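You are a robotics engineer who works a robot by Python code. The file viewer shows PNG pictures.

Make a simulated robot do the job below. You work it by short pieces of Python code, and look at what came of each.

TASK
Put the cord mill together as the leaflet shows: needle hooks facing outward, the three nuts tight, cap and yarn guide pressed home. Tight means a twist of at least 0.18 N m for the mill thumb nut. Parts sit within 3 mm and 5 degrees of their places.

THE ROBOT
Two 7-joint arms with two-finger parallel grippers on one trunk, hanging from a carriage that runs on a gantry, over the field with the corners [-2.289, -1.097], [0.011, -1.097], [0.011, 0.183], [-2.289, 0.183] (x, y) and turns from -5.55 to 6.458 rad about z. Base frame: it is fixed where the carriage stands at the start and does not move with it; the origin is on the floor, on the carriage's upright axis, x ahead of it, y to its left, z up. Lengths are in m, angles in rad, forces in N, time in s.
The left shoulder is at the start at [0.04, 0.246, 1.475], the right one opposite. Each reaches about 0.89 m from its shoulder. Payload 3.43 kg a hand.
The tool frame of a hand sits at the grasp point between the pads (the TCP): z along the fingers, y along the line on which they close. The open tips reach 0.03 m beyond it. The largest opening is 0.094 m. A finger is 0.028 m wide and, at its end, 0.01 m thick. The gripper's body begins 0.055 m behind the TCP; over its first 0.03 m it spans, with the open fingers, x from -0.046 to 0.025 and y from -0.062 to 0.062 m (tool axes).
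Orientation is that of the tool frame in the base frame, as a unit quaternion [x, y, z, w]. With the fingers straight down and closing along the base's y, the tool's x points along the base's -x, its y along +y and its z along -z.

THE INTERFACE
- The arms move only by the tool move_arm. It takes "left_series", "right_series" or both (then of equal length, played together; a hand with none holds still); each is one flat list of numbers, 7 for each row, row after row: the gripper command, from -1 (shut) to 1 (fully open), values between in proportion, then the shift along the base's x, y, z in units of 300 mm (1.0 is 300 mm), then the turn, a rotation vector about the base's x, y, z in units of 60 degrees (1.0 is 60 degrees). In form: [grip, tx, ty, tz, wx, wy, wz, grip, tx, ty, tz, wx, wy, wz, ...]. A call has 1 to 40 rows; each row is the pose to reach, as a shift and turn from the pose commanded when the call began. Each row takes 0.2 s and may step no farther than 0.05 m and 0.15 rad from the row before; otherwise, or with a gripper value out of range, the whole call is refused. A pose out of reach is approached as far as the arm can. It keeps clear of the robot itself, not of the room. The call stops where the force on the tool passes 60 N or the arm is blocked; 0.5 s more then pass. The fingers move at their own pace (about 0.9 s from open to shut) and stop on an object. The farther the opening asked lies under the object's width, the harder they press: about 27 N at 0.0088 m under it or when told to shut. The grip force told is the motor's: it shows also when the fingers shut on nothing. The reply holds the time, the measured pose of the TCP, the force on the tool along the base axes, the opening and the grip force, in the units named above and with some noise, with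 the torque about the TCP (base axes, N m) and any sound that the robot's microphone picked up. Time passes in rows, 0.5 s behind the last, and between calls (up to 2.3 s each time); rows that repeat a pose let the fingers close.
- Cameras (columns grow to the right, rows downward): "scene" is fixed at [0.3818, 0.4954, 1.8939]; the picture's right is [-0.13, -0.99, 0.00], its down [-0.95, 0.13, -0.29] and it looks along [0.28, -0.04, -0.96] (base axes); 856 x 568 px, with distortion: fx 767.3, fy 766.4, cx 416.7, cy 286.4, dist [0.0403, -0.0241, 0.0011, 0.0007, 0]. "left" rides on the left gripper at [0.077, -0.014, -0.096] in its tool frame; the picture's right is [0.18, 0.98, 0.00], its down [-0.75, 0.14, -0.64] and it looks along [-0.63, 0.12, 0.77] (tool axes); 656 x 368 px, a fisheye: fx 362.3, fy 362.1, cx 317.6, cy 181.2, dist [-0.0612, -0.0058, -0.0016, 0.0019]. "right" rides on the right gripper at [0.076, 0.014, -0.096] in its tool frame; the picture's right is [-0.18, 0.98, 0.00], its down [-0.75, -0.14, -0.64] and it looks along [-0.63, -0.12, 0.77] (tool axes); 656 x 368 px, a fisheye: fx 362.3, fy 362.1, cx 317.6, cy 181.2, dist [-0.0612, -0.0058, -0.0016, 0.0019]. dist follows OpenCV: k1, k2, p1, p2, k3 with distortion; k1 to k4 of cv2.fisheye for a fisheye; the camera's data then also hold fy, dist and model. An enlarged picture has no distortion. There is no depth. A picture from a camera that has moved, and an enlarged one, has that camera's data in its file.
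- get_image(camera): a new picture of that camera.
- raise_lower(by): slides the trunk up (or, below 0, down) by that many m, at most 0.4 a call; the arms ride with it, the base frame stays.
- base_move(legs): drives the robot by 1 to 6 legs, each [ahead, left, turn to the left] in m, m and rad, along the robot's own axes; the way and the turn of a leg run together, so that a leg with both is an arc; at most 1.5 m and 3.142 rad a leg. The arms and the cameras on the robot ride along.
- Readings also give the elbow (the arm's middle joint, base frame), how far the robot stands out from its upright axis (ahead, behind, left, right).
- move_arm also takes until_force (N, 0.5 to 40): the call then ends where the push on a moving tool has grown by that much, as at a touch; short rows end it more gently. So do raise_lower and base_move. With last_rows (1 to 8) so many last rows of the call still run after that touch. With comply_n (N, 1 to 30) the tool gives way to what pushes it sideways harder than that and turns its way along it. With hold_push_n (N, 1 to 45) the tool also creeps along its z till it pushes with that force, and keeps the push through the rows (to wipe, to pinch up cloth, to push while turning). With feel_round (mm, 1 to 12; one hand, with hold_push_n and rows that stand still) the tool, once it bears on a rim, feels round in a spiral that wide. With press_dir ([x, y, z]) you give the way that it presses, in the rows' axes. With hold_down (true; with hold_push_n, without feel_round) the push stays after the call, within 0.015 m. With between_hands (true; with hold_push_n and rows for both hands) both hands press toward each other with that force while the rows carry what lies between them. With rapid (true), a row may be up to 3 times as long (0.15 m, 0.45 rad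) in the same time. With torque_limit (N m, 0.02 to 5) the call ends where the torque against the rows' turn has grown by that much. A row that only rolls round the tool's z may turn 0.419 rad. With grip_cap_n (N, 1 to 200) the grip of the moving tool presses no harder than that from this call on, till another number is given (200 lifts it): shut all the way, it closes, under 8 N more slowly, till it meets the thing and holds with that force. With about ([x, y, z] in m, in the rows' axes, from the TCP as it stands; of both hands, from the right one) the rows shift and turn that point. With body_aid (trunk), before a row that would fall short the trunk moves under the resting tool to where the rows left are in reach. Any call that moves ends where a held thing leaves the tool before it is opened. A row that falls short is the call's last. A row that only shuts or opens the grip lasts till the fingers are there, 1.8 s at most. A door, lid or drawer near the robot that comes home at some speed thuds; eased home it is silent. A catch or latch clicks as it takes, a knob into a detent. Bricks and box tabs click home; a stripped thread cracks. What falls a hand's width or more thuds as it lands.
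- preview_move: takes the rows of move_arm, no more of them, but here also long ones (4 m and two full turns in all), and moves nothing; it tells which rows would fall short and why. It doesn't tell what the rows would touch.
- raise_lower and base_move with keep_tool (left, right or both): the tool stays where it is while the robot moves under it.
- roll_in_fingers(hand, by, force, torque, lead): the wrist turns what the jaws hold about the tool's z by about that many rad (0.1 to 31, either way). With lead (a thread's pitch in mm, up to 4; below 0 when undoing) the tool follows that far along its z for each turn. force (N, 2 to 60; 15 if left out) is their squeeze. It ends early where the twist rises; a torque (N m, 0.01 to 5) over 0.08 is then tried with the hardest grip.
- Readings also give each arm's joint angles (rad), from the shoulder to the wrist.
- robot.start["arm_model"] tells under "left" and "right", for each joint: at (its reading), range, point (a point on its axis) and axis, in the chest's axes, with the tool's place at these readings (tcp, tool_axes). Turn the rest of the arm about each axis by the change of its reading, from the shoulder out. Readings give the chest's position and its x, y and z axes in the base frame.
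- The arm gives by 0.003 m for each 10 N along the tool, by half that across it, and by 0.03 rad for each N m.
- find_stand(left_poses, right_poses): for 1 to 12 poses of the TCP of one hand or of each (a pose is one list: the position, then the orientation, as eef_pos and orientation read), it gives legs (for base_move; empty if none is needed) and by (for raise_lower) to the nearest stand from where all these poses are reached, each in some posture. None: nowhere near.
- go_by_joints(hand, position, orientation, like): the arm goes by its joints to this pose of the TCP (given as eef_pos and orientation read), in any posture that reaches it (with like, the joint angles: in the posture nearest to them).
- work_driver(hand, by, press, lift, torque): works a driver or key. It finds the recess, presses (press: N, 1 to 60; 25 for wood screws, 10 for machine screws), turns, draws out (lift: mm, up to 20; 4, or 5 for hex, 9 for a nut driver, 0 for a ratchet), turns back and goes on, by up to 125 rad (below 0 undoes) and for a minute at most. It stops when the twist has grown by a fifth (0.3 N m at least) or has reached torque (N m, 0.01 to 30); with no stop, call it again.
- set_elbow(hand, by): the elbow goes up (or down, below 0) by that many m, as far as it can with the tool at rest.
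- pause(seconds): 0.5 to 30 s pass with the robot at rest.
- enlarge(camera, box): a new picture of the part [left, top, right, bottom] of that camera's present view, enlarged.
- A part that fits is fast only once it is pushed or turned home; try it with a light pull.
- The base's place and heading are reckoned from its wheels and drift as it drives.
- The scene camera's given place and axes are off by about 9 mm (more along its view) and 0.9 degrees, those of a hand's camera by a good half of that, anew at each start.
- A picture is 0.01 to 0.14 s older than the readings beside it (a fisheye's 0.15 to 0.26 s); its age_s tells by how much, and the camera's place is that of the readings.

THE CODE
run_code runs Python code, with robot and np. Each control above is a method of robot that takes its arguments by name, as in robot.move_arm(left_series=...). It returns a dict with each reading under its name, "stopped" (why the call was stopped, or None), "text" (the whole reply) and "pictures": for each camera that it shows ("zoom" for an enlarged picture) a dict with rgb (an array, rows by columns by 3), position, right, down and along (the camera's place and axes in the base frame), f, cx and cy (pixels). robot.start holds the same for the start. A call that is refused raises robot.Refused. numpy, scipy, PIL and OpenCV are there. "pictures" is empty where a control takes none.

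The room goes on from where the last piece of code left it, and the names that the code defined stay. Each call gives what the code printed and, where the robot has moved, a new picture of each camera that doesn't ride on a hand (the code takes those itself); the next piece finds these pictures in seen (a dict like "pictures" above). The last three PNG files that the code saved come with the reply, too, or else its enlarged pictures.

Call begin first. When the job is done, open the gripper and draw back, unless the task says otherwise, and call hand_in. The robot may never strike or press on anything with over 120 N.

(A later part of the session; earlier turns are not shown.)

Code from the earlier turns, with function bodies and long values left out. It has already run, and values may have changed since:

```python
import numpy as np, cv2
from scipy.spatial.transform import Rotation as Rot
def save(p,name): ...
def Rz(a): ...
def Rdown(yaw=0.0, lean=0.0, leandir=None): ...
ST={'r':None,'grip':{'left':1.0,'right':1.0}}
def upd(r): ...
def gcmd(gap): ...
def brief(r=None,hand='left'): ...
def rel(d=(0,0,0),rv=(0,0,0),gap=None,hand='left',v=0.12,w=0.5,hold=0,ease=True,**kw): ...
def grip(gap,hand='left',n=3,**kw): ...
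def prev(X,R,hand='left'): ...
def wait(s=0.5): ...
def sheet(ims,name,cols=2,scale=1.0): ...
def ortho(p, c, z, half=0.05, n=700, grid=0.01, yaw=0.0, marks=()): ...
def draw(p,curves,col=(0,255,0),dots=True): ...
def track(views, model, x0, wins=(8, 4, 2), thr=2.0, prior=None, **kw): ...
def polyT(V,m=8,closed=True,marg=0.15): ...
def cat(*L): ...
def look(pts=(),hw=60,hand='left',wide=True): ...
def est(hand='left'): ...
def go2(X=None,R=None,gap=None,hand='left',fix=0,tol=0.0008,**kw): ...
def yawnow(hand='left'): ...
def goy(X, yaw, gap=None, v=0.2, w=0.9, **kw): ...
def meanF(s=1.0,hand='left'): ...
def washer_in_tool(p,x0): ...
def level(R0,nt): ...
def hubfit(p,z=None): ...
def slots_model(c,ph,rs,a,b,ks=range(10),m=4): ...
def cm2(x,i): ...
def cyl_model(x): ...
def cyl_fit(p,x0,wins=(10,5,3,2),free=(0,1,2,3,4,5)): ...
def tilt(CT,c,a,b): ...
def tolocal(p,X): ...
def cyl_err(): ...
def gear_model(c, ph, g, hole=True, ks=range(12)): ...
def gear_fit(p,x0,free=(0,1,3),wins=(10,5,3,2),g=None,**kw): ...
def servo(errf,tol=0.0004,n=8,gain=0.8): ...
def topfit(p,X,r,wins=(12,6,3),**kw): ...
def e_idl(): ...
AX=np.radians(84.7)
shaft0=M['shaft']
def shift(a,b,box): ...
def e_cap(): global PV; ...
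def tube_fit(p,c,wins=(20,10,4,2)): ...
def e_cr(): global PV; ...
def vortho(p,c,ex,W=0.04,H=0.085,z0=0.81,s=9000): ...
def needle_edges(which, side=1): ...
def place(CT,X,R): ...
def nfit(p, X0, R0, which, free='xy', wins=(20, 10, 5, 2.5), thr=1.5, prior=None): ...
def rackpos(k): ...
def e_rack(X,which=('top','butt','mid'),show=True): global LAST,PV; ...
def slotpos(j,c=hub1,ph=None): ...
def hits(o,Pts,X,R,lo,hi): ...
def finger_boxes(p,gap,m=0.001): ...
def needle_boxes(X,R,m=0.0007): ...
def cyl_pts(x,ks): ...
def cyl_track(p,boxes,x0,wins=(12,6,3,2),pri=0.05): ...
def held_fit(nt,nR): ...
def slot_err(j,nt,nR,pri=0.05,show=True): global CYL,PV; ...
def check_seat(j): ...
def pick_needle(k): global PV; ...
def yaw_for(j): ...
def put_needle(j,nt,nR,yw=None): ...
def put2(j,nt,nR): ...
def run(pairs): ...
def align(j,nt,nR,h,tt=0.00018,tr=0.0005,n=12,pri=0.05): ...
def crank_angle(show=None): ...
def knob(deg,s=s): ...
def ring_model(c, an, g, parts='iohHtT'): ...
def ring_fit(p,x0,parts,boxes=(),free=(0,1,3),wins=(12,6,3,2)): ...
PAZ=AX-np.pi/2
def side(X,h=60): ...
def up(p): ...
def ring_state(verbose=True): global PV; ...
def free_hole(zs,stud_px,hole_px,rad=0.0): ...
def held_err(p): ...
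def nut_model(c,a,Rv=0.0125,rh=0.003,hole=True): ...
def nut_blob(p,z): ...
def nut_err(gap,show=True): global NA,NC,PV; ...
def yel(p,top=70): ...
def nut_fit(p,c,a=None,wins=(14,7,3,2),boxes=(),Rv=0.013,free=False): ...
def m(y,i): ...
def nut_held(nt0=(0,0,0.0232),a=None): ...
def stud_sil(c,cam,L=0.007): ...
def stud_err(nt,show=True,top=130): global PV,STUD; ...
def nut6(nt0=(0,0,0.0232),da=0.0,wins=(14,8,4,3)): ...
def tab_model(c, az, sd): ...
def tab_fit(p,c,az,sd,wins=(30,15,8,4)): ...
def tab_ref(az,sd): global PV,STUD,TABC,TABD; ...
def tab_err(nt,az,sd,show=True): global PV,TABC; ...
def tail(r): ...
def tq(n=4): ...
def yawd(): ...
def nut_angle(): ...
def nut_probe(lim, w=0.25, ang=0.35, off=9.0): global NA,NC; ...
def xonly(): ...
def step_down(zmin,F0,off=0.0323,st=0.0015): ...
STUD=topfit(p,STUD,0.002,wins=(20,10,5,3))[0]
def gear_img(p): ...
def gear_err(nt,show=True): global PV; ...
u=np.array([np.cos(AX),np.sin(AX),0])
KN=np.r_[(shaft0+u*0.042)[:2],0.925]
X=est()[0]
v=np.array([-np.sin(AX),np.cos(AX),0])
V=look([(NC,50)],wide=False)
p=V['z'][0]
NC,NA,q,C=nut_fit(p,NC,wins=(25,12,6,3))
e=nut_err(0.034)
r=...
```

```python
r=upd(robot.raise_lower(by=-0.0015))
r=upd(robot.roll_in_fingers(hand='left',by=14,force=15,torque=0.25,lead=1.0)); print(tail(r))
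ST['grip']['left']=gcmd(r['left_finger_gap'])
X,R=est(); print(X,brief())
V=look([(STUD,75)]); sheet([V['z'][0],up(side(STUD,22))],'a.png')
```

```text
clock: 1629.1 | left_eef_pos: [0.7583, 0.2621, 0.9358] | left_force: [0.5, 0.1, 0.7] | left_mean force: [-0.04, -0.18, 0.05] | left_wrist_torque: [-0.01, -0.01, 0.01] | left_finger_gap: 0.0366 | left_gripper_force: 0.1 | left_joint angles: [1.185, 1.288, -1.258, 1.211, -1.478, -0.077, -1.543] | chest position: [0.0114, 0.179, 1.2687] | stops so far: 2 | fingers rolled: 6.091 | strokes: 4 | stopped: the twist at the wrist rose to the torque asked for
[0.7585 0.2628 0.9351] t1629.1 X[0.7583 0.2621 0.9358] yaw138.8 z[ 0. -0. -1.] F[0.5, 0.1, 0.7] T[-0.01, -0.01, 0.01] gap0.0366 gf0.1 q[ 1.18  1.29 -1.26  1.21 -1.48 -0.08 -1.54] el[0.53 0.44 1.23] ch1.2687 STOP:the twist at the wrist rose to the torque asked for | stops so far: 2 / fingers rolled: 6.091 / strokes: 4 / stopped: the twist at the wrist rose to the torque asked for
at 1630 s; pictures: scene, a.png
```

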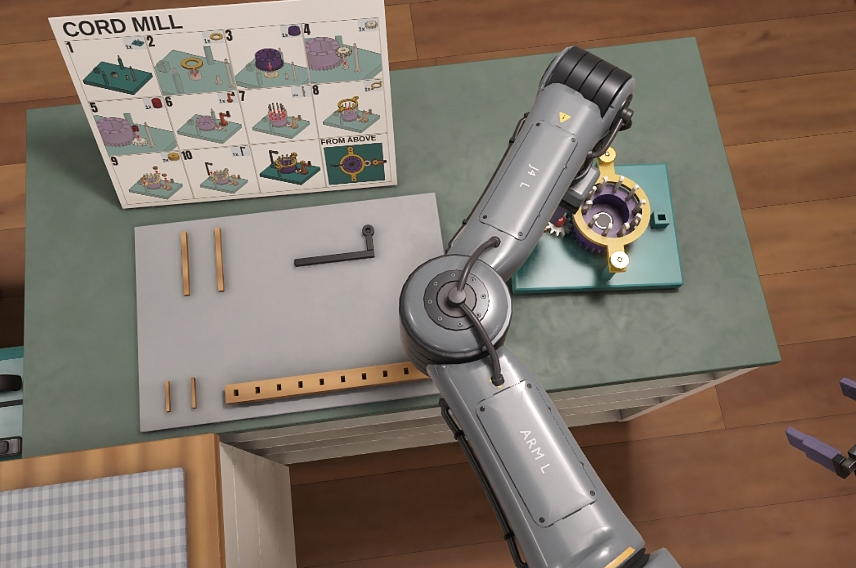

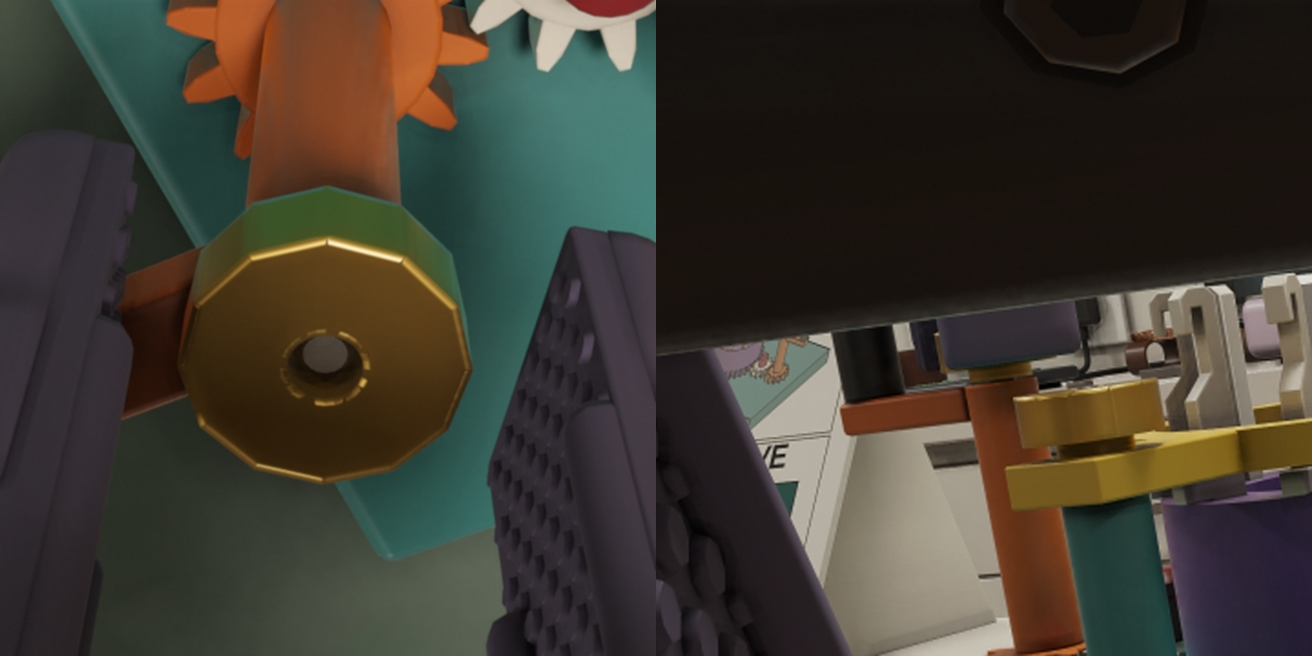

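```python
r=grip(0.033,n=3); r=rel([0,0,0],[0,0,2.2],w=0.8,hold=1); print(brief())
NC=np.r_[0.7583,0.2623,0.9128]
h,d=nut_probe(0.22,off=3.0)
print(brief())
```

```text
t1635.3 X[0.7582 0.2635 0.9343] yaw-95.1 z[ 0.004  0.001 -1.   ] F[0.3, 0.1, 0.4] T[-0.03, 0.01, -0.03] gap0.0326 gf0.0 q[ 1.19  1.29 -1.27  1.22 -1.47 -0.08  0.66] el[0.54 0.44 1.23] ch1.2701 | left joints allow a turn about the tool's z of: [3.665, -2.269] / stops so far: 2
limit 0.22 gap 0.0243 T0 -0.01 hit hand turned -10.2 T after -0.22 nut 28.8 -> 29.3 (0.5) []
t1643.7 X[0.7595 0.2615 0.9344] yaw-82.6 z[ 0.003  0.    -1.   ] F[-0.2, -0.5, 0.0] T[0.03, -0.03, -0.01] gap0.0341 gf0.0 q[ 1.23  1.29 -1.33  1.22 -1.46 -0.06  0.88] el[0.54 0.43 1.24] ch1.269 | stops so far: 2
at 1644 s; pictures: scene, 3084_zoom.png, 3093_zoom.png
```

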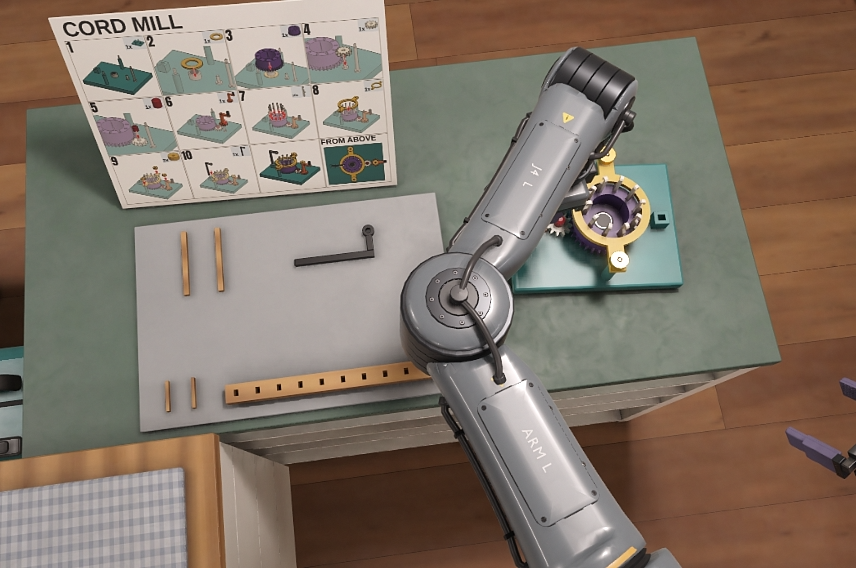

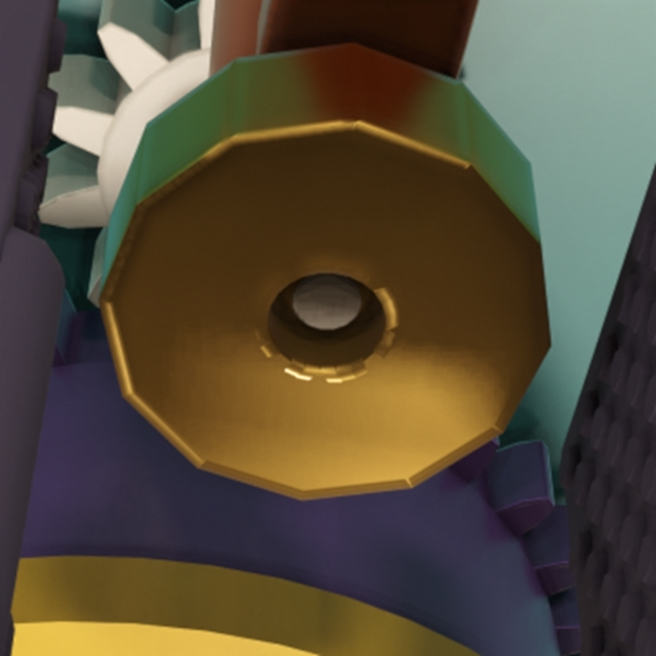

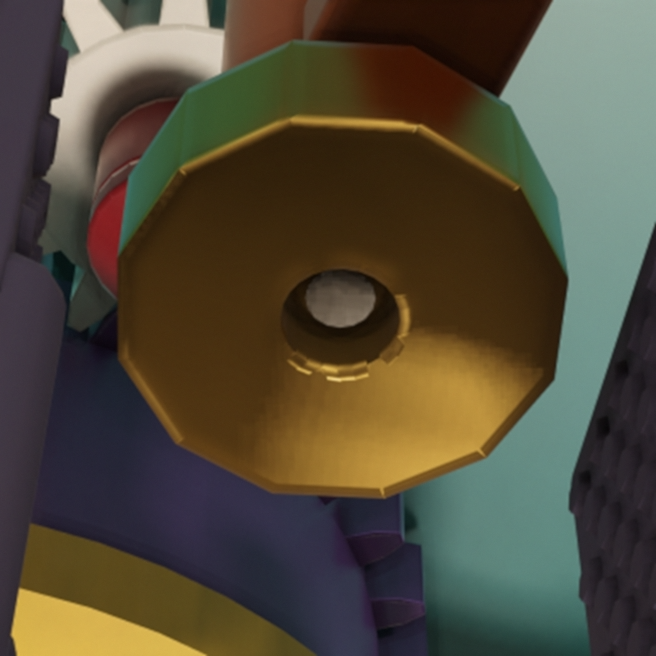

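```python
code='''
def nut_finish(off,deg=8.0):
    r=grip(0.034,n=2)
    V=look([(NC,50)],wide=False); p=V['z'][0]; c,a0,q,C=nut_fit(p,NC,wins=(25,12,6,3)); a0=np.degrees(a0)%30
    d=(a0+15+off-(yawd()+90)+15)%30-15
    e=c-(p['X']+p['R'][:,2]*tolocal(p,c)[2]); e[2]=0
    r=rel(e*0.7 if np.linalg.norm(e)>0.0007 else [0,0,0],[0,0,np.radians(d)],hold=1)
    r=grip(0.0,n=5); g=r['left_finger_gap']
    r=rel([0,0,0],[0,0,-np.radians(deg)],w=0.25,ease=False); T1=r['left_wrist_torque'][2]; txt=tail(r)
    r=grip(0.034,n=3)
    V=look([(NC,50)],wide=False); p=V['z'][0]; c,a1,q,C=nut_fit(p,NC,wins=(25,12,6,3)); a1=np.degrees(a1)%30
    print('gap',g,'T after',T1,'nut %.1f -> %.1f (%.1f)'%(a0,a1,(a1-a0+20)%30-20),txt[-120:])
'''
exec(code); open('h20.py','a').write(code)
nut_finish(-4.0,8.0)
r=upd(robot.raise_lower(by=0.055,until_force=4)); print(brief())
V=look([(STUD+[0,0.015,-0.02],75)]); p=V['z'][0]
sheet([ortho(p,shaft0+u*0.025,0.900,half=0.04,n=656,grid=0.005,yaw=AX),up(side(STUD,22))],'a.png')
```

```text
gap 0.0234 T after 0.41 nut 29.3 -> 21.0 (-8.3) t joints allow a turn about the tool's z of: [3.84, -2.094] | chest position: [0.0098, 0.1803, 1.2689] | stops so far: 2
t1654.8 X[0.7575 0.2623 0.9888] yaw-87.7 z[ 0.001  0.001 -1.   ] F[-0.5, 0.1, -0.6] T[-0.01, 0.0, 0.02] gap0.0348 gf0.2 q[ 1.24  1.3  -1.34  1.23 -1.46 -0.06  0.8 ] el[0.54 0.44 1.29] ch1.3215 | stops so far: 2
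at 1655 s; pictures: scene, a.png
```

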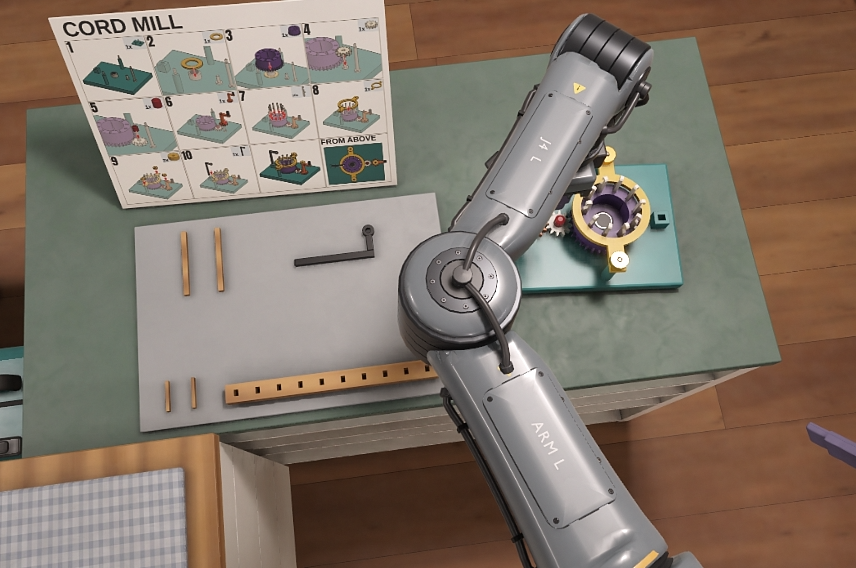

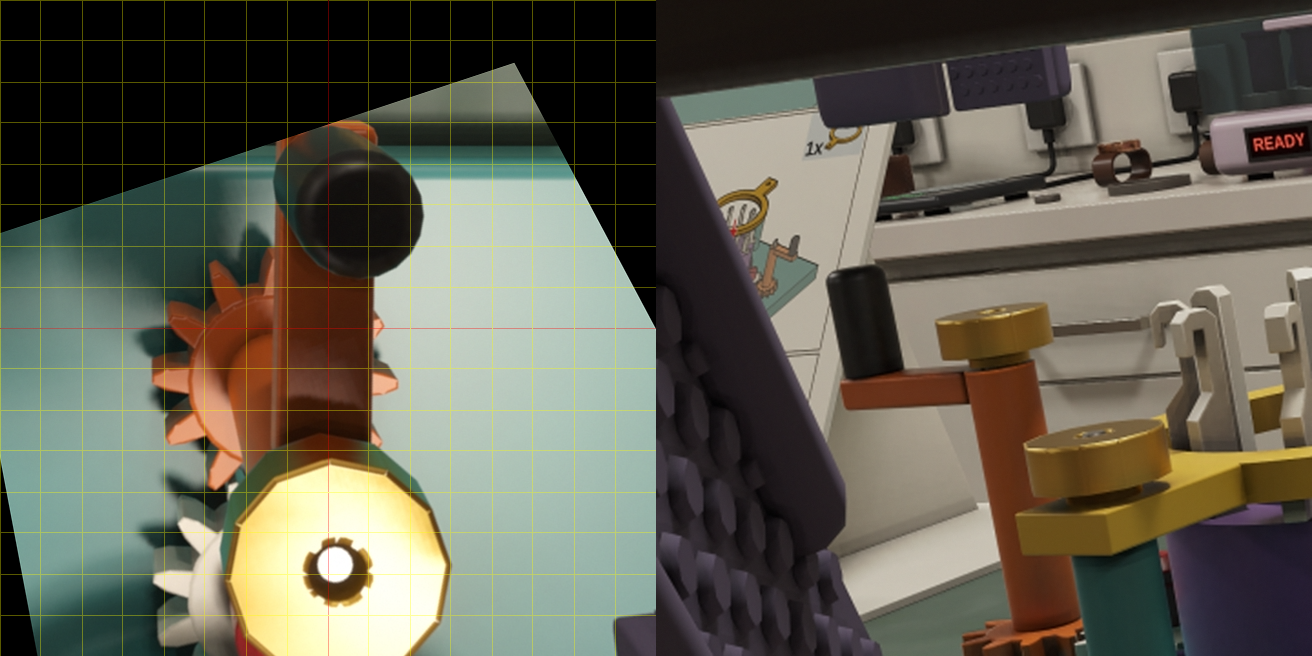

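```python
code='''
def nut_goto(c,yaw,ztcp):
    global NC,NA
    r=goy([c[0],c[1],0.99],yaw,gap=0.034); r=go2([c[0],c[1],0.975],Rdown(yaw),v=0.05,fix=2)
    r=upd(robot.raise_lower(by=-0.035,until_force=3)); NC=np.array(c)
    V=look([(NC,50)],wide=False); p=V['z'][0]; NC,NA,q,C=nut_fit(p,NC,wins=(25,12,6,3)); e=nut_err(0.034)
    if r['stopped'] or np.linalg.norm(e)>0.0028: print('off',brief()); return False
    r=upd(robot.raise_lower(by=ztcp-est()[0][2],until_force=3))
    if r['stopped']: print(brief()); return False
    servo(lambda: nut_err(0.034,show=False),tol=0.0007,gain=0.5); nut_err(0.034); return True
def nut_static(deg=2.0,n=4,lim=0.22):
    a0=np.degrees(NA)%30; r=grip(0.0,n=5); print('gap',r['left_finger_gap'],'yaw %.1f'%yawd(),'T0',r['left_wrist_torque'][2])
    for i in range(n):
        r=rel([0,0,0],[0,0,-np.radians(deg)],w=0.25,ease=False); T=r['left_wrist_torque'][2]; T2=wait(0.5)['left_wrist_torque'][2]
        print('  yaw %.1f'%yawd(),'T',T,T2,[l for l in r['text'].split('\\n') if 'sound' in l or 'heard' in l or 'crack' in l])
        if (T+T2)/2>lim: break
    r=grip(0.034,n=3); nut_err(0.034,show=False); a1=np.degrees(NA)%30; print('nut %.1f -> %.1f'%(a0,a1))
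'''
exec(code); open('h20.py','a').write(code)
if nut_goto(np.array([0.829,0.1538,0.899]),np.radians(-131.5),0.920): nut_static()
save(PV,'a.png')
```

```text
nut [0.8287 0.1536 0.899 ] 7.6 (47, 0.7446808510638298, 0.6477992178014313) err tool [1.05 0.75 0.  ] tilt [ 0.004 -0.003] z 0.9399
  nut [0.8283 0.1538 0.899 ] 8.7 (40, 0.725, 0.43148119008987307) err tool [-0.57  0.18  0.  ] tilt [ 0.003 -0.002] z 0.9207
gap 0.0233 yaw -131.8 T0 -0.02
  yaw -133.6 T 0.2 0.13 []
  yaw -135.6 T 0.25 0.1 []
  yaw -137.2 T 0.21 0.15 []
  yaw -139.1 T 0.33 0.15 []
nut 8.7 -> 3.1
at 1675 s; pictures: scene, a.png
```

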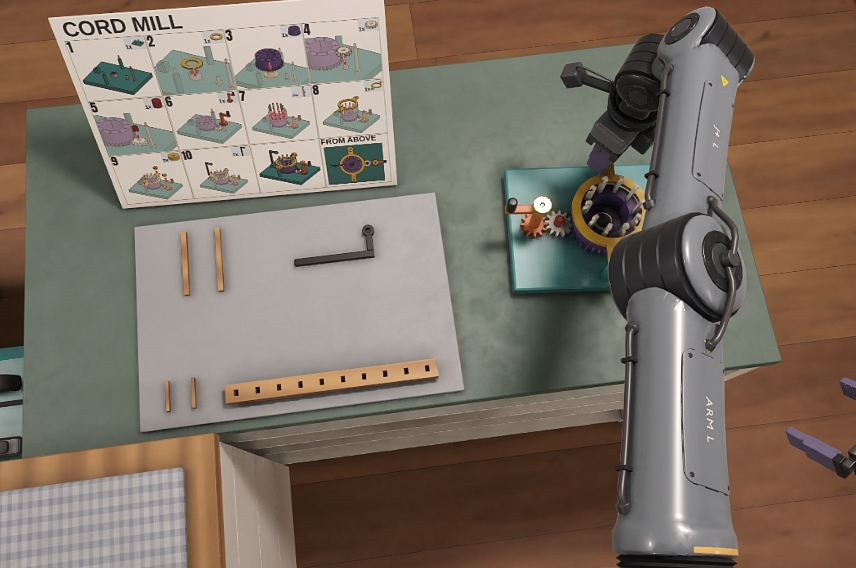

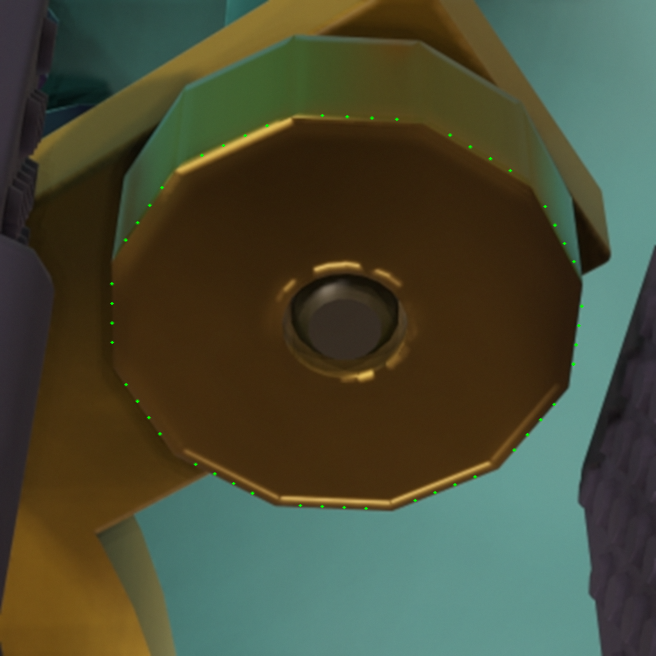

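```python
r=upd(robot.raise_lower(by=0.045,until_force=4)); r=rel([0,0,0.99-est()[0][2]])
if nut_goto(np.array([0.6697,0.1675,0.8985]),np.radians(-129.5),0.920): nut_static(deg=2.5,n=2,lim=0.18)
save(PV,'a.png')
r=upd(robot.raise_lower(by=0.05,until_force=4)); print(brief())
```

```text
nut [0.6695 0.167  0.8985] -3.8 (41, 0.8048780487804879, 0.30675697446676453) err tool [-0.08  0.36  0.  ] tilt [0.002 0.001] z 0.9402
  nut [0.6692 0.1671 0.8985] -3.9 (36, 0.7777777777777778, 0.37318956607421677) err tool [-0.56  0.47 -0.  ] tilt [0.003 0.   ] z 0.9195
gap 0.0232 yaw -129.3 T0 -0.01
  yaw -131.6 T 0.25 0.1 []
  yaw -133.8 T 0.25 0.15 []
nut 26.1 -> 22.8
t1698.5 X[0.6691 0.1682 0.9683] yaw-133.8 z[ 0.005 -0.002 -1.   ] F[-0.2, 0.9, -0.3] T[0.01, -0.02, -0.02] gap0.034 gf0.1 q[ 1.7   1.23 -1.98  1.62 -1.27  0.02  0.47] el[0.54 0.41 1.32] ch1.3139 | stops so far: 2
at 1699 s; pictures: scene, a.png
```

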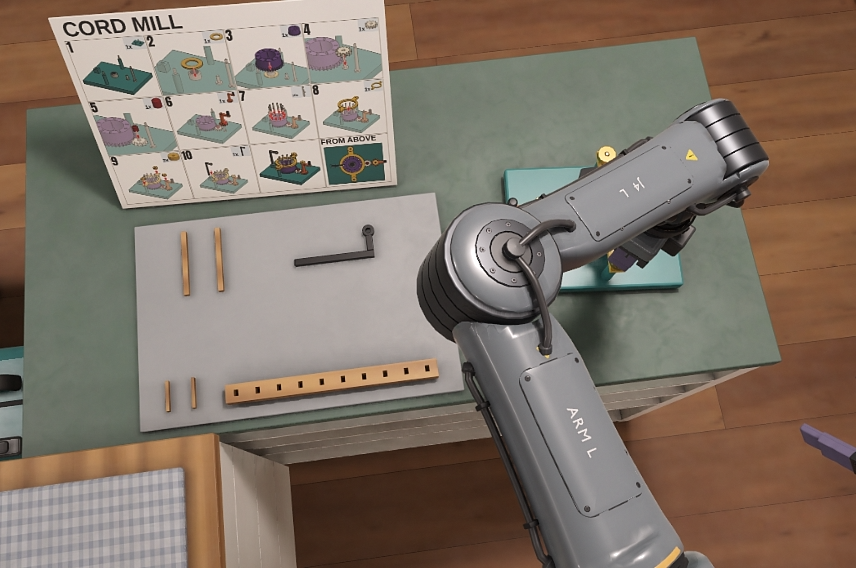

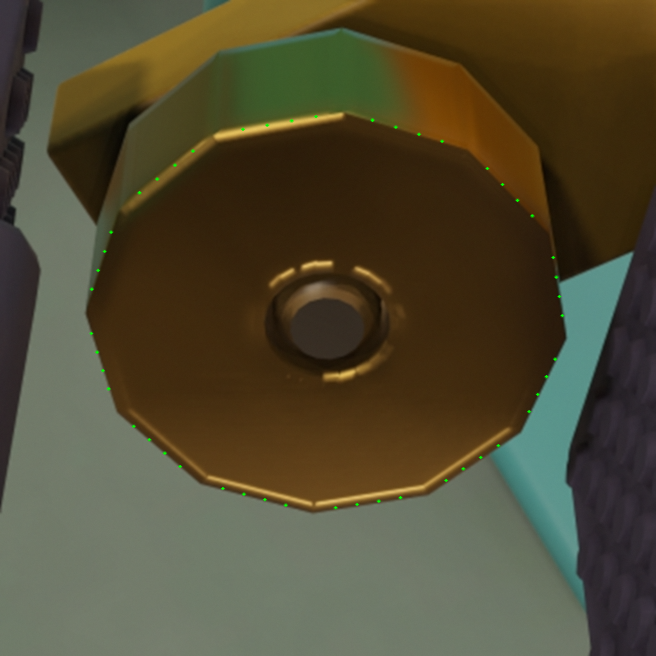

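```python
r=upd(robot.raise_lower(by=0.920-est()[0][2],until_force=3)); nut_err(0.034); a0=np.degrees(NA)
r=rel([0,0,0],[0,0,0.01],hold=1)
r=grip(0.0,n=5); y0=yawd(); print(r['left_finger_gap'],tq(2)[0])
r=rel([0,0,0],[0,0,-0.09],w=0.03,ease=False,torque_limit=0.2); print(r['stopped'],r['left_wrist_torque'],'hand %.1f'%(yawd()-y0))
r=grip(0.034,n=3); nut_err(0.034); print('nut moved %.1f'%(np.degrees(NA)-a0))
r=upd(robot.raise_lower(by=0.05,until_force=4)); save(PV,'a.png')
```

```text
nut [0.6702 0.1678 0.8985] -6.8 (44, 0.4772727272727273, 1.0199281341853381) err tool [-0.21  0.07 -0.  ] tilt [ 0.005 -0.002] z 0.9197
0.0231 0.015
stopped in row 8 (left hand): the torque grew by the amount asked; the commanded pose is now the measured one [-0.01, -0.01, -0.08] hand -1.6
  nut [0.6686 0.1675 0.8985] -8.0 (41, 0.5609756097560976, 0.7950268044298382) err tool [-0.54 -0.32 -0.  ] tilt [ 0.007 -0.005] z 0.9202
nut moved 0.0
at 1714 s; pictures: scene, a.png
```

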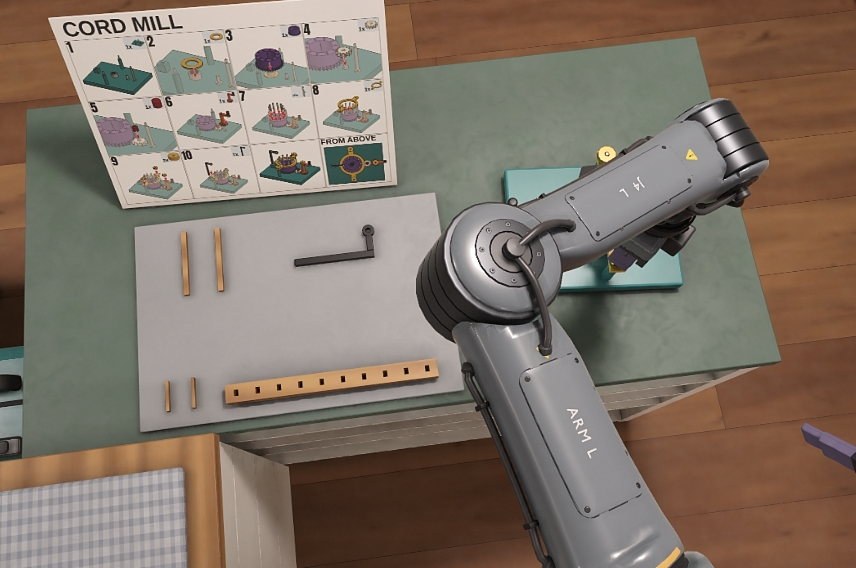

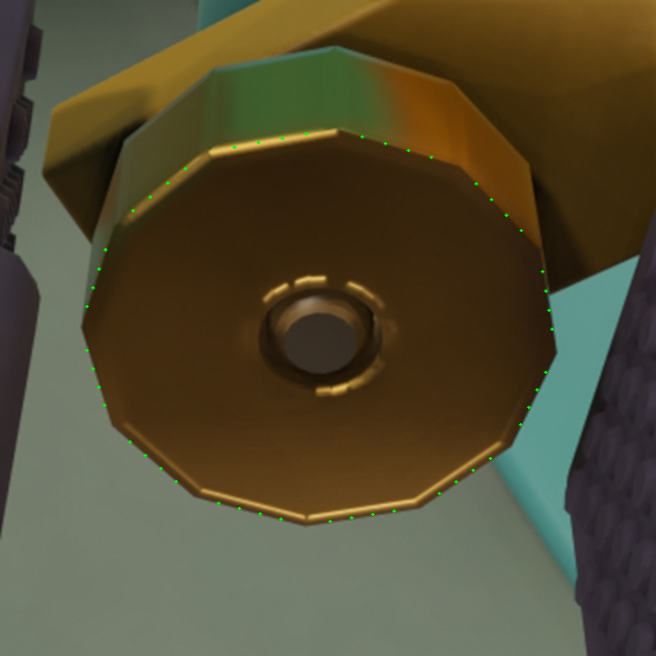

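```python
SK=np.array([0.7416,0.0761,0.8448])
r=rel([0,0,0.985-est()[0][2]])
r=goy([SK[0],SK[1]-0.005,0.985],np.radians(-275),gap=0.04); r=rel([0,0,-0.035],v=0.06,hold=1); print(brief())
VA=look([(SK,30)],wide=False)['z'][0]
r=rel([0,0,0.035],v=0.06)
r=goy([SK[0],SK[1]-0.005,0.985],np.radians(-5)); r=rel([0,0,-0.035],v=0.06,hold=1); print(brief())
VB=look([(SK,30)],wide=False)['z'][0]
sheet([VA,VB,ortho(VA,SK,SK[2],half=0.02,n=656,grid=0.005,yaw=PAZ),ortho(VB,SK,SK[2],half=0.02,n=656,grid=0.005,yaw=PAZ)],'a.png')
```

```text
t1721.3 X[0.7407 0.0731 0.9485] yaw85.1 z[-0.001  0.001 -1.   ] F[-0.1, -0.3, 0.7] T[0.01, 0.01, -0.05] gap0.0403 gf0.0 q[ 1.67  0.79 -2.2   1.08 -1.11  0.32 -2.05] el[0.56 0.27 1.32] ch1.3164 | left joints allow a turn about the tool's z of: [1.047, -5.236] / stops so far: 2
t1734.4 X[0.7427 0.0704 0.9492] yaw-4.8 z[ 0.  0. -1.] F[1.2, 0.2, 0.1] T[0.01, 0.01, 0.0] gap0.0403 gf0.0 q[ 1.56  0.81 -1.95  1.01 -1.23  0.2   2.56] el[0.56 0.27 1.3 ] ch1.3161 | left joints allow a turn about the tool's z of: [5.76, -0.524] / stops so far: 2
at 1735 s; pictures: scene, a.png
```

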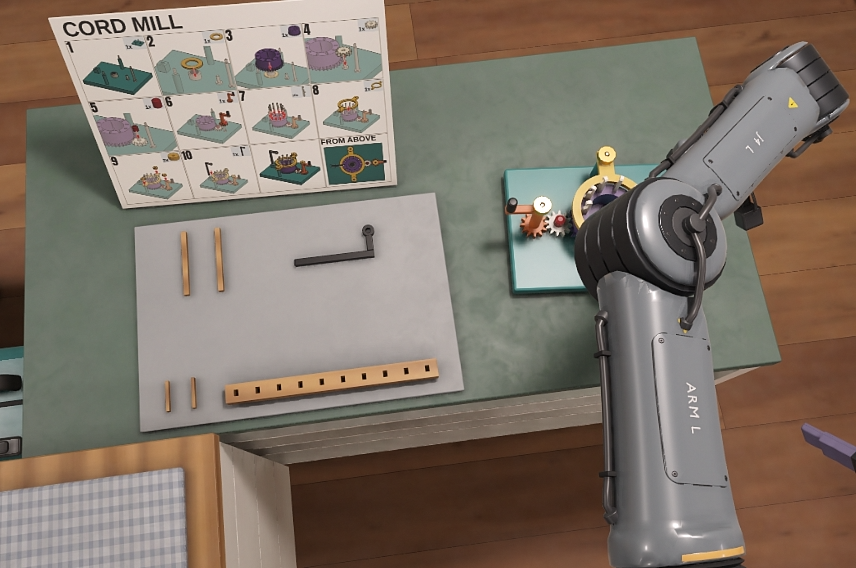

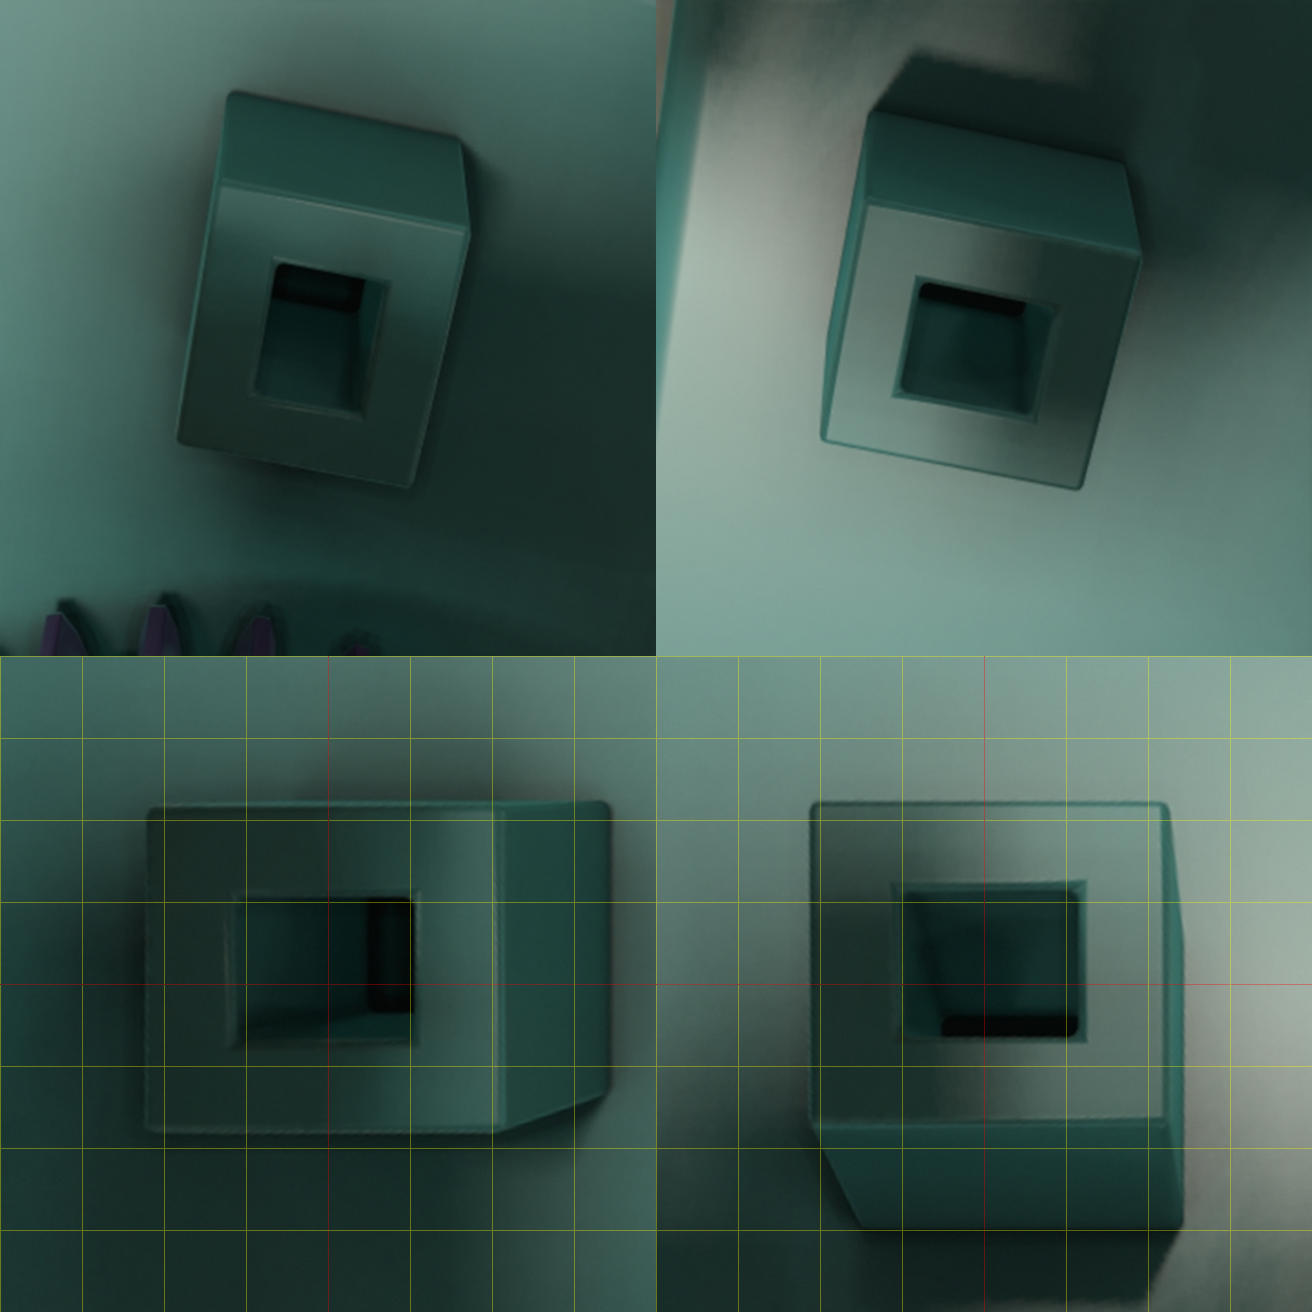

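```python
code='''
def rectT(a,b,z=0,m=6,marg=0.15): return polyT([[a,b,z],[-a,b,z],[-a,-b,z],[a,-b,z]],m,True,marg)
def sock_model(c,an): return place(rectT(0.0098,0.0108,0,8),np.array(c),Rz(an))
'''
exec(code); open('h20.py','a').write(code)
for P_ in (VA,VB):
    x,q=track([P_],lambda y,i:sock_model([y[0],y[1],0.845],y[2]),np.r_[0.7427,0.076,PAZ],wins=(10,6,3),thr=0.5); print(x,np.degrees(x[2]),q)
x,q=track([VA,VB],lambda y,i:sock_model(y[:3],y[3]),np.r_[0.7427,0.076,0.845,PAZ],wins=(10,6,3),thr=0.5); print(x,np.degrees(x[3]),q); SK=x[:3].copy(); SKA=x[3]
r=rel([0,0,0.06],v=0.1)
r=goy([0.72,0.33,1.01],-0.4,gap=0.06); r=goy([0.745,0.555,1.01],-0.1); print(brief())
r=upd(robot.raise_lower(by=-0.06,until_force=5)); print(brief())
G=np.array([0.76,0.56,0.816])
V=look([(G,125)]); p=V['z'][0]; GA=p
sheet([p,ortho(p,G,0.816,half=0.07,n=700,grid=0.01)],'a.png')
```

```text
[ 0.7423  0.0764 -0.0911] -5.219540905966275 (25, 0.84, 0.39036654226753376)
[ 0.7428  0.0758 -0.0837] -4.7975087442559206 (32, 0.625, 0.5694562361458955)
[ 0.7424  0.0759  0.846  -0.0933] -5.348497860517432 (51, 0.6862745098039216, 0.26880376112010657)
t1739.7 X[0.7422 0.5553 1.01  ] yaw-5.8 z[-0.004  0.    -1.   ] F[0.2, -0.2, 0.0] T[-0.03, 0.0, 0.01] gap0.0602 gf0.1 q[ 1.38  1.72 -1.62  1.03 -1.39  0.15  1.64] el[0.47 0.55 1.33] ch1.3235 | left joints allow a turn about the tool's z of: [4.712, -1.396] / stops so far: 2
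t1744.0 X[0.7429 0.5551 0.9503] yaw-5.8 z[-0.004  0.002 -1.   ] F[0.6, -1.0, 0.0] T[0.0, -0.01, -0.02] gap0.0602 gf0.0 q[ 1.37  1.71 -1.62  1.03 -1.38  0.15  1.64] el[0.46 0.55 1.27] ch1.2644 | stops so far: 2
at 1745 s; pictures: scene, a.png
```

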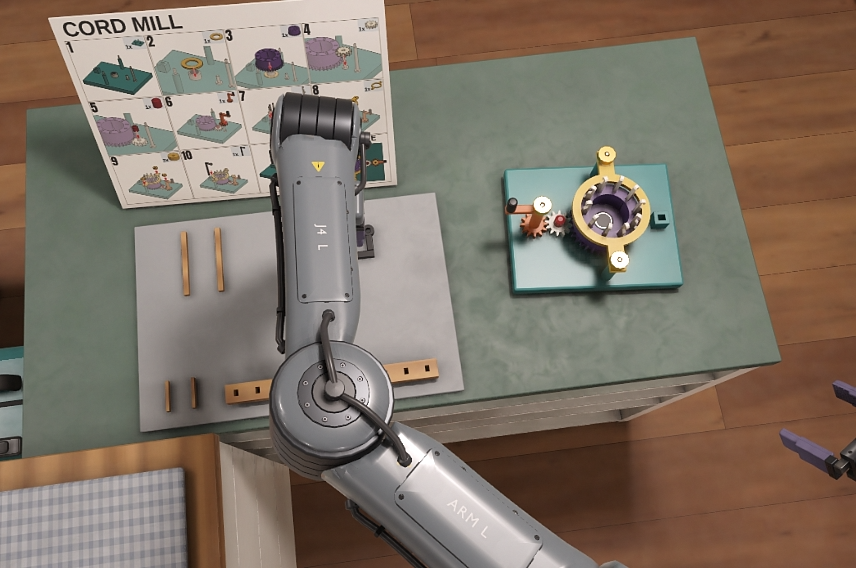

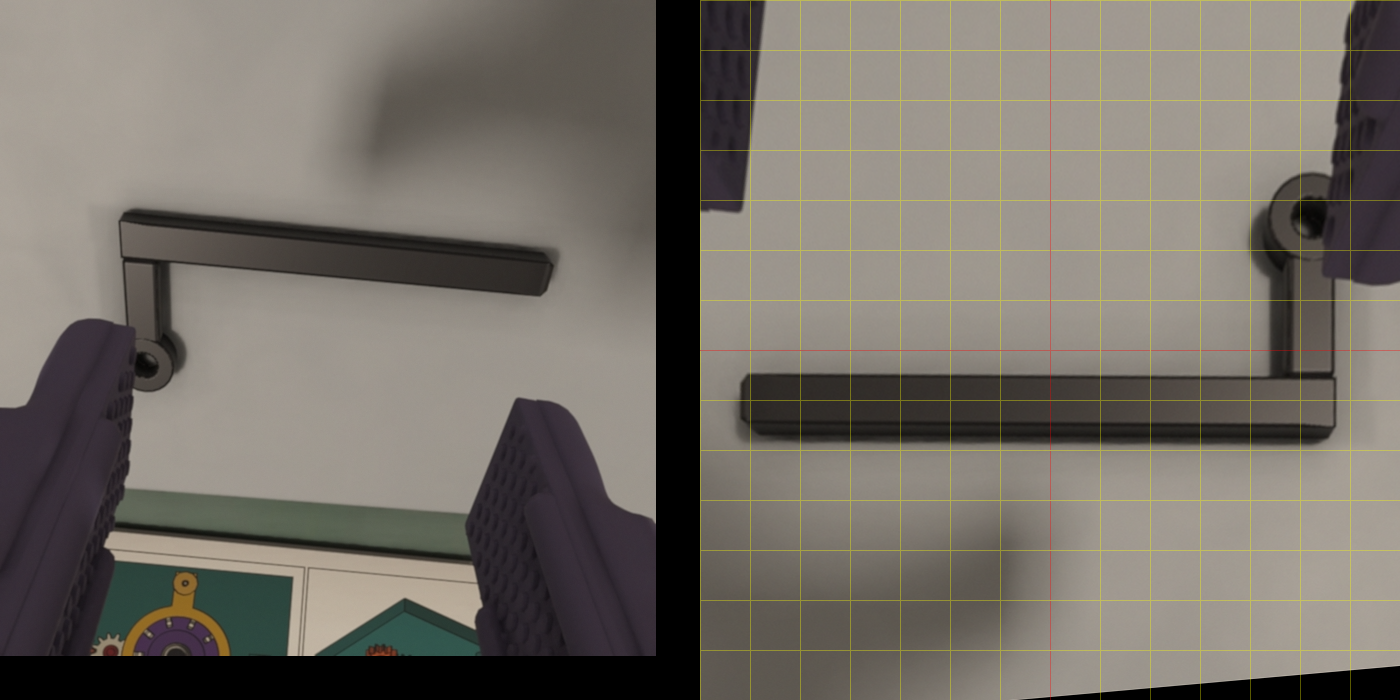

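```python
code='''
GL=0.119
def guide_model(X,R,cam,z0=0.003,z1=0.105,foot=True,top=False,m=20):
    c=R.T@(np.array(cam)-X); cs=np.array([[0.005,0.004],[-0.005,0.004],[-0.005,-0.004],[0.005,-0.004]])*[0.98,0.97]
    a0=np.arctan2(-c[1],-c[0]); an=(np.arctan2(cs[:,1]-c[1],cs[:,0]-c[0])-a0+np.pi)%(2*np.pi)-np.pi
    L=[polyT([[*cs[k],z0],[*cs[k],z1]],m,False,0.01) for k in (np.argmin(an),np.argmax(an))]
    sy=np.sign(c[1])
    if foot:
        y=(-sy if c[2]<0 else sy)*0.0025; L.append(polyT([[-0.0035,y,0],[0.0035,y,0]],6,False,0.1))
    if top:
        y=(-sy if c[2]>GL else sy)*0.0039; L.append(polyT([[-0.005,y,GL],[0.005,y,GL]],6,False,0.1))
    return place(cat(*L),X,R)
def Rlie(an): return Rz(an)@np.array([[1,0,0],[0,0,-1],[0,1,0.]])
'''
exec(code); open('h20.py','a').write(code)
cam=np.array(GA['position'])
x,q=track([GA],lambda y,i:guide_model(np.r_[y[0],y[1],0.812],Rlie(y[2]),cam,top=True),np.r_[0.7503,0.6219,-0.005],wins=(6,3,2)); print(x,q)
GX=np.r_[x[:2],0.812]; GR=Rlie(x[2]); ga=x[2]
save(draw(GA,[guide_model(GX,GR,cam,top=True)[0]]),'a.png')
RG=Rdown(ga-np.pi/2,np.pi/4,ga+np.pi/2)
low=GX+GR[:,2]*0.057; low[2]=0.8092
XG=low-RG@np.array([-0.014,0,0.03]); print(XG)
gt=RG.T@(GX-XG); gR=RG.T@GR; print(gt,gR.round(3))
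RF=Rz(AX)@gR.T; XF=np.r_[SK[:2],0.825]-RF@gt; print(XF,RF.round(3))
print(prev(XG+[0,0,0.1],RG)); print(prev(XG,RG)); print(prev(XF+[0,0,0.1],RF)); print(prev(XF,RF))
qq=lambda R:list(Rot.from_matrix(R).as_quat())
print(robot.find_stand(left_poses=[list(XG)+qq(RG)])['text']); print(robot.find_stand(left_poses=[list(XF)+qq(RF),list(XF+[0,0,0.04])+qq(RF)])['text'])
print([(j['range']) for j in robot.start['arm_model']['left']['joints']] if 'joints' in robot.start['arm_model']['left'] else robot.start['arm_model']['left'])
```

```text
[ 0.7504  0.6216 -0.0048] (31, 1.0, 0.06735539478518883)
[0.7501 0.5533 0.8403]
[0.0283 0.     0.0683] [[-0.     0.707 -0.707]
 [ 1.     0.    -0.   ]
 [ 0.    -0.707 -0.707]]
[0.7142 0.0785 0.8933] [[-0.704  0.092  0.704]
 [ 0.065  0.996 -0.065]
 [-0.707 -0.    -0.707]]
every row is in reach
every row is in reach
every row is in reach
every row is in reach
legs: []
by: -0.2
legs: []
by: 0.0
{'at': [0.09844, 1.45578, -0.2632, 1.94831, -1.45997, -0.16703, 1.95913], 'range': [[-1.15192, 2.96706], [-0.40143, 2.56563], [-2.56563, 2.56563], [0.03491, 2.51327], [-1.46608, 1.46608], [-2.00713, 2.00713], [-3.00197, 3.00197]], 'point': [[0.04, 0.1732, 0.0], [0.04, 0.2462, 0.0], [0.0411, 0.3471, -0.0116], [0.0747, 0.5818, -0.0437], [0.3447, 0.4988, -0.0797], [0.3398, 0.4868, -0.1568], [0.3398, 0.4868, -0.2118]], 'axis': [[0.0, -1.0, 0.0], [0.9952, 0.0, 0.0983], [-0.0113, -0.9934, 0.1141], [-0.1647, -0.1107, -0.9801], [-0.3741, -0.9124, 0.1659], [-0.9253, 0.3793, -0.0002], [-0.0003, -0.0002, 1.0]], 'slides': [False, False, False, False, False, False, False], 'tcp': [0.3398, 0.4869, -0.3468], 'tool_axes': [[-1.0, 0.0006, -0.0003], [0.0006, 1.0, 0.0002], [0.0003, 0.0002, -1.0]]}
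at 1745 s; pictures: scene, a.png
```

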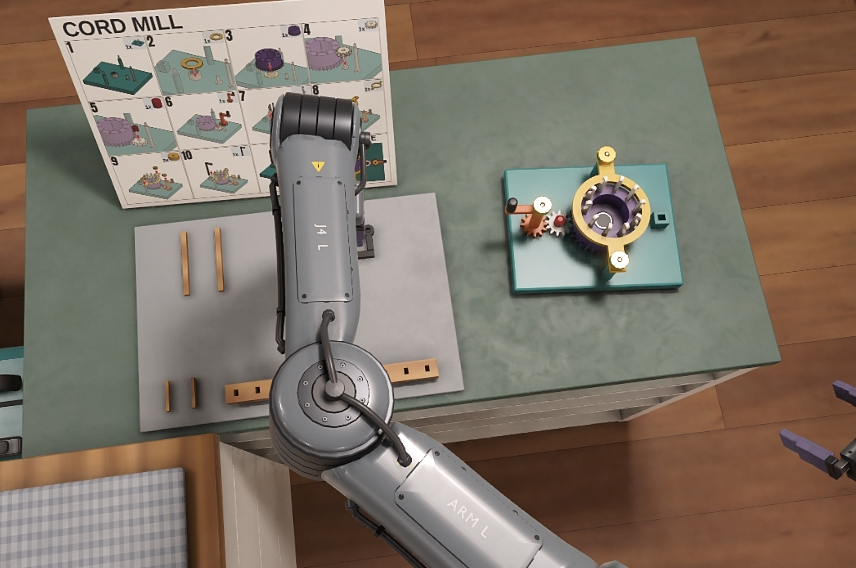

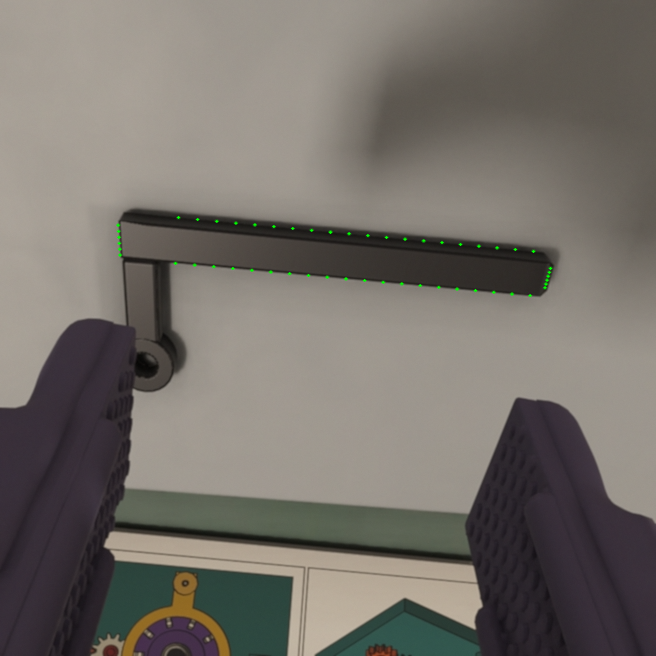

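```python
r=go2([XG[0],XG[1],0.95],Rdown(ga-np.pi/2),gap=0.022,w=0.8); print(brief())
r=go2([XG[0],XG[1],0.93],RG,w=0.5,fix=1); print(brief())
r=go2([XG[0],XG[1],0.868],RG,v=0.06,fix=2); print(brief())
V=look([(GX+GR[:,2]*0.035,110)]); p=V['z'][0]; cam=np.array(p['position'])
x,q=track([p],lambda y,i:guide_model(np.r_[y[0],y[1],0.812],Rlie(y[2]),cam,z1=0.05),np.r_[GX[:2],ga],wins=(12,6,3,2)); print(x,q,p['X'])
sheet([draw(p,[guide_model(np.r_[x[:2],0.812],Rlie(x[2]),cam,z1=0.05)[0]]),V['w']],'a.png')
```

```text
t1748.0 X[0.7508 0.5534 0.9502] yaw-90.0 z[ 0.    -0.003 -1.   ] F[0.0, 0.3, -0.5] T[0.03, 0.03, -0.02] gap0.0219 gf0.2 q[ 1.18  1.7  -1.47  1.01 -1.35  0.2   0.18] el[0.47 0.55 1.27] ch1.2644 | left joints allow a turn about the tool's z of: [3.316, -2.793] / stops so far: 2
t1753.0 X[0.7515 0.5524 0.9315] yaw-90.3 z[ 0.008  0.705 -0.71 ] F[0.1, 0.3, 0.5] T[0.0, 0.02, -0.02] gap0.0219 gf0.1 q[-1.02  2.05 -0.09  1.24 -1.15  0.09  0.88] el[0.54 0.4  1.32] ch1.2639 | left joints allow a turn about the tool's z of: [4.189, -2.269] / stops so far: 2
t1754.6 X[0.7488 0.5552 0.9054] yaw-90.3 z[ 0.008  0.706 -0.708] F[0.1, 0.2, 0.0] T[0.04, 0.01, 0.01] gap0.0219 gf0.1 q[-1.16  2.07 -0.05  1.2  -1.08  0.13  0.92] el[0.55 0.39 1.3 ] ch1.2643 | left hand out of reach, approached as far as the arm can: row 1 (row 1: joint 1 at its end (1 is at the shoulder); short by 0.018 m and 0.0 rad) / left joints allow a turn about the tool's z of: [4.014, -2.094] / stops so far: 2
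[ 0.7508  0.6232 -0.0054] (46, 0.6739130434782609, 0.38740348719095563) [0.7489 0.5553 0.9047]
at 1755 s; pictures: scene, a.png
```

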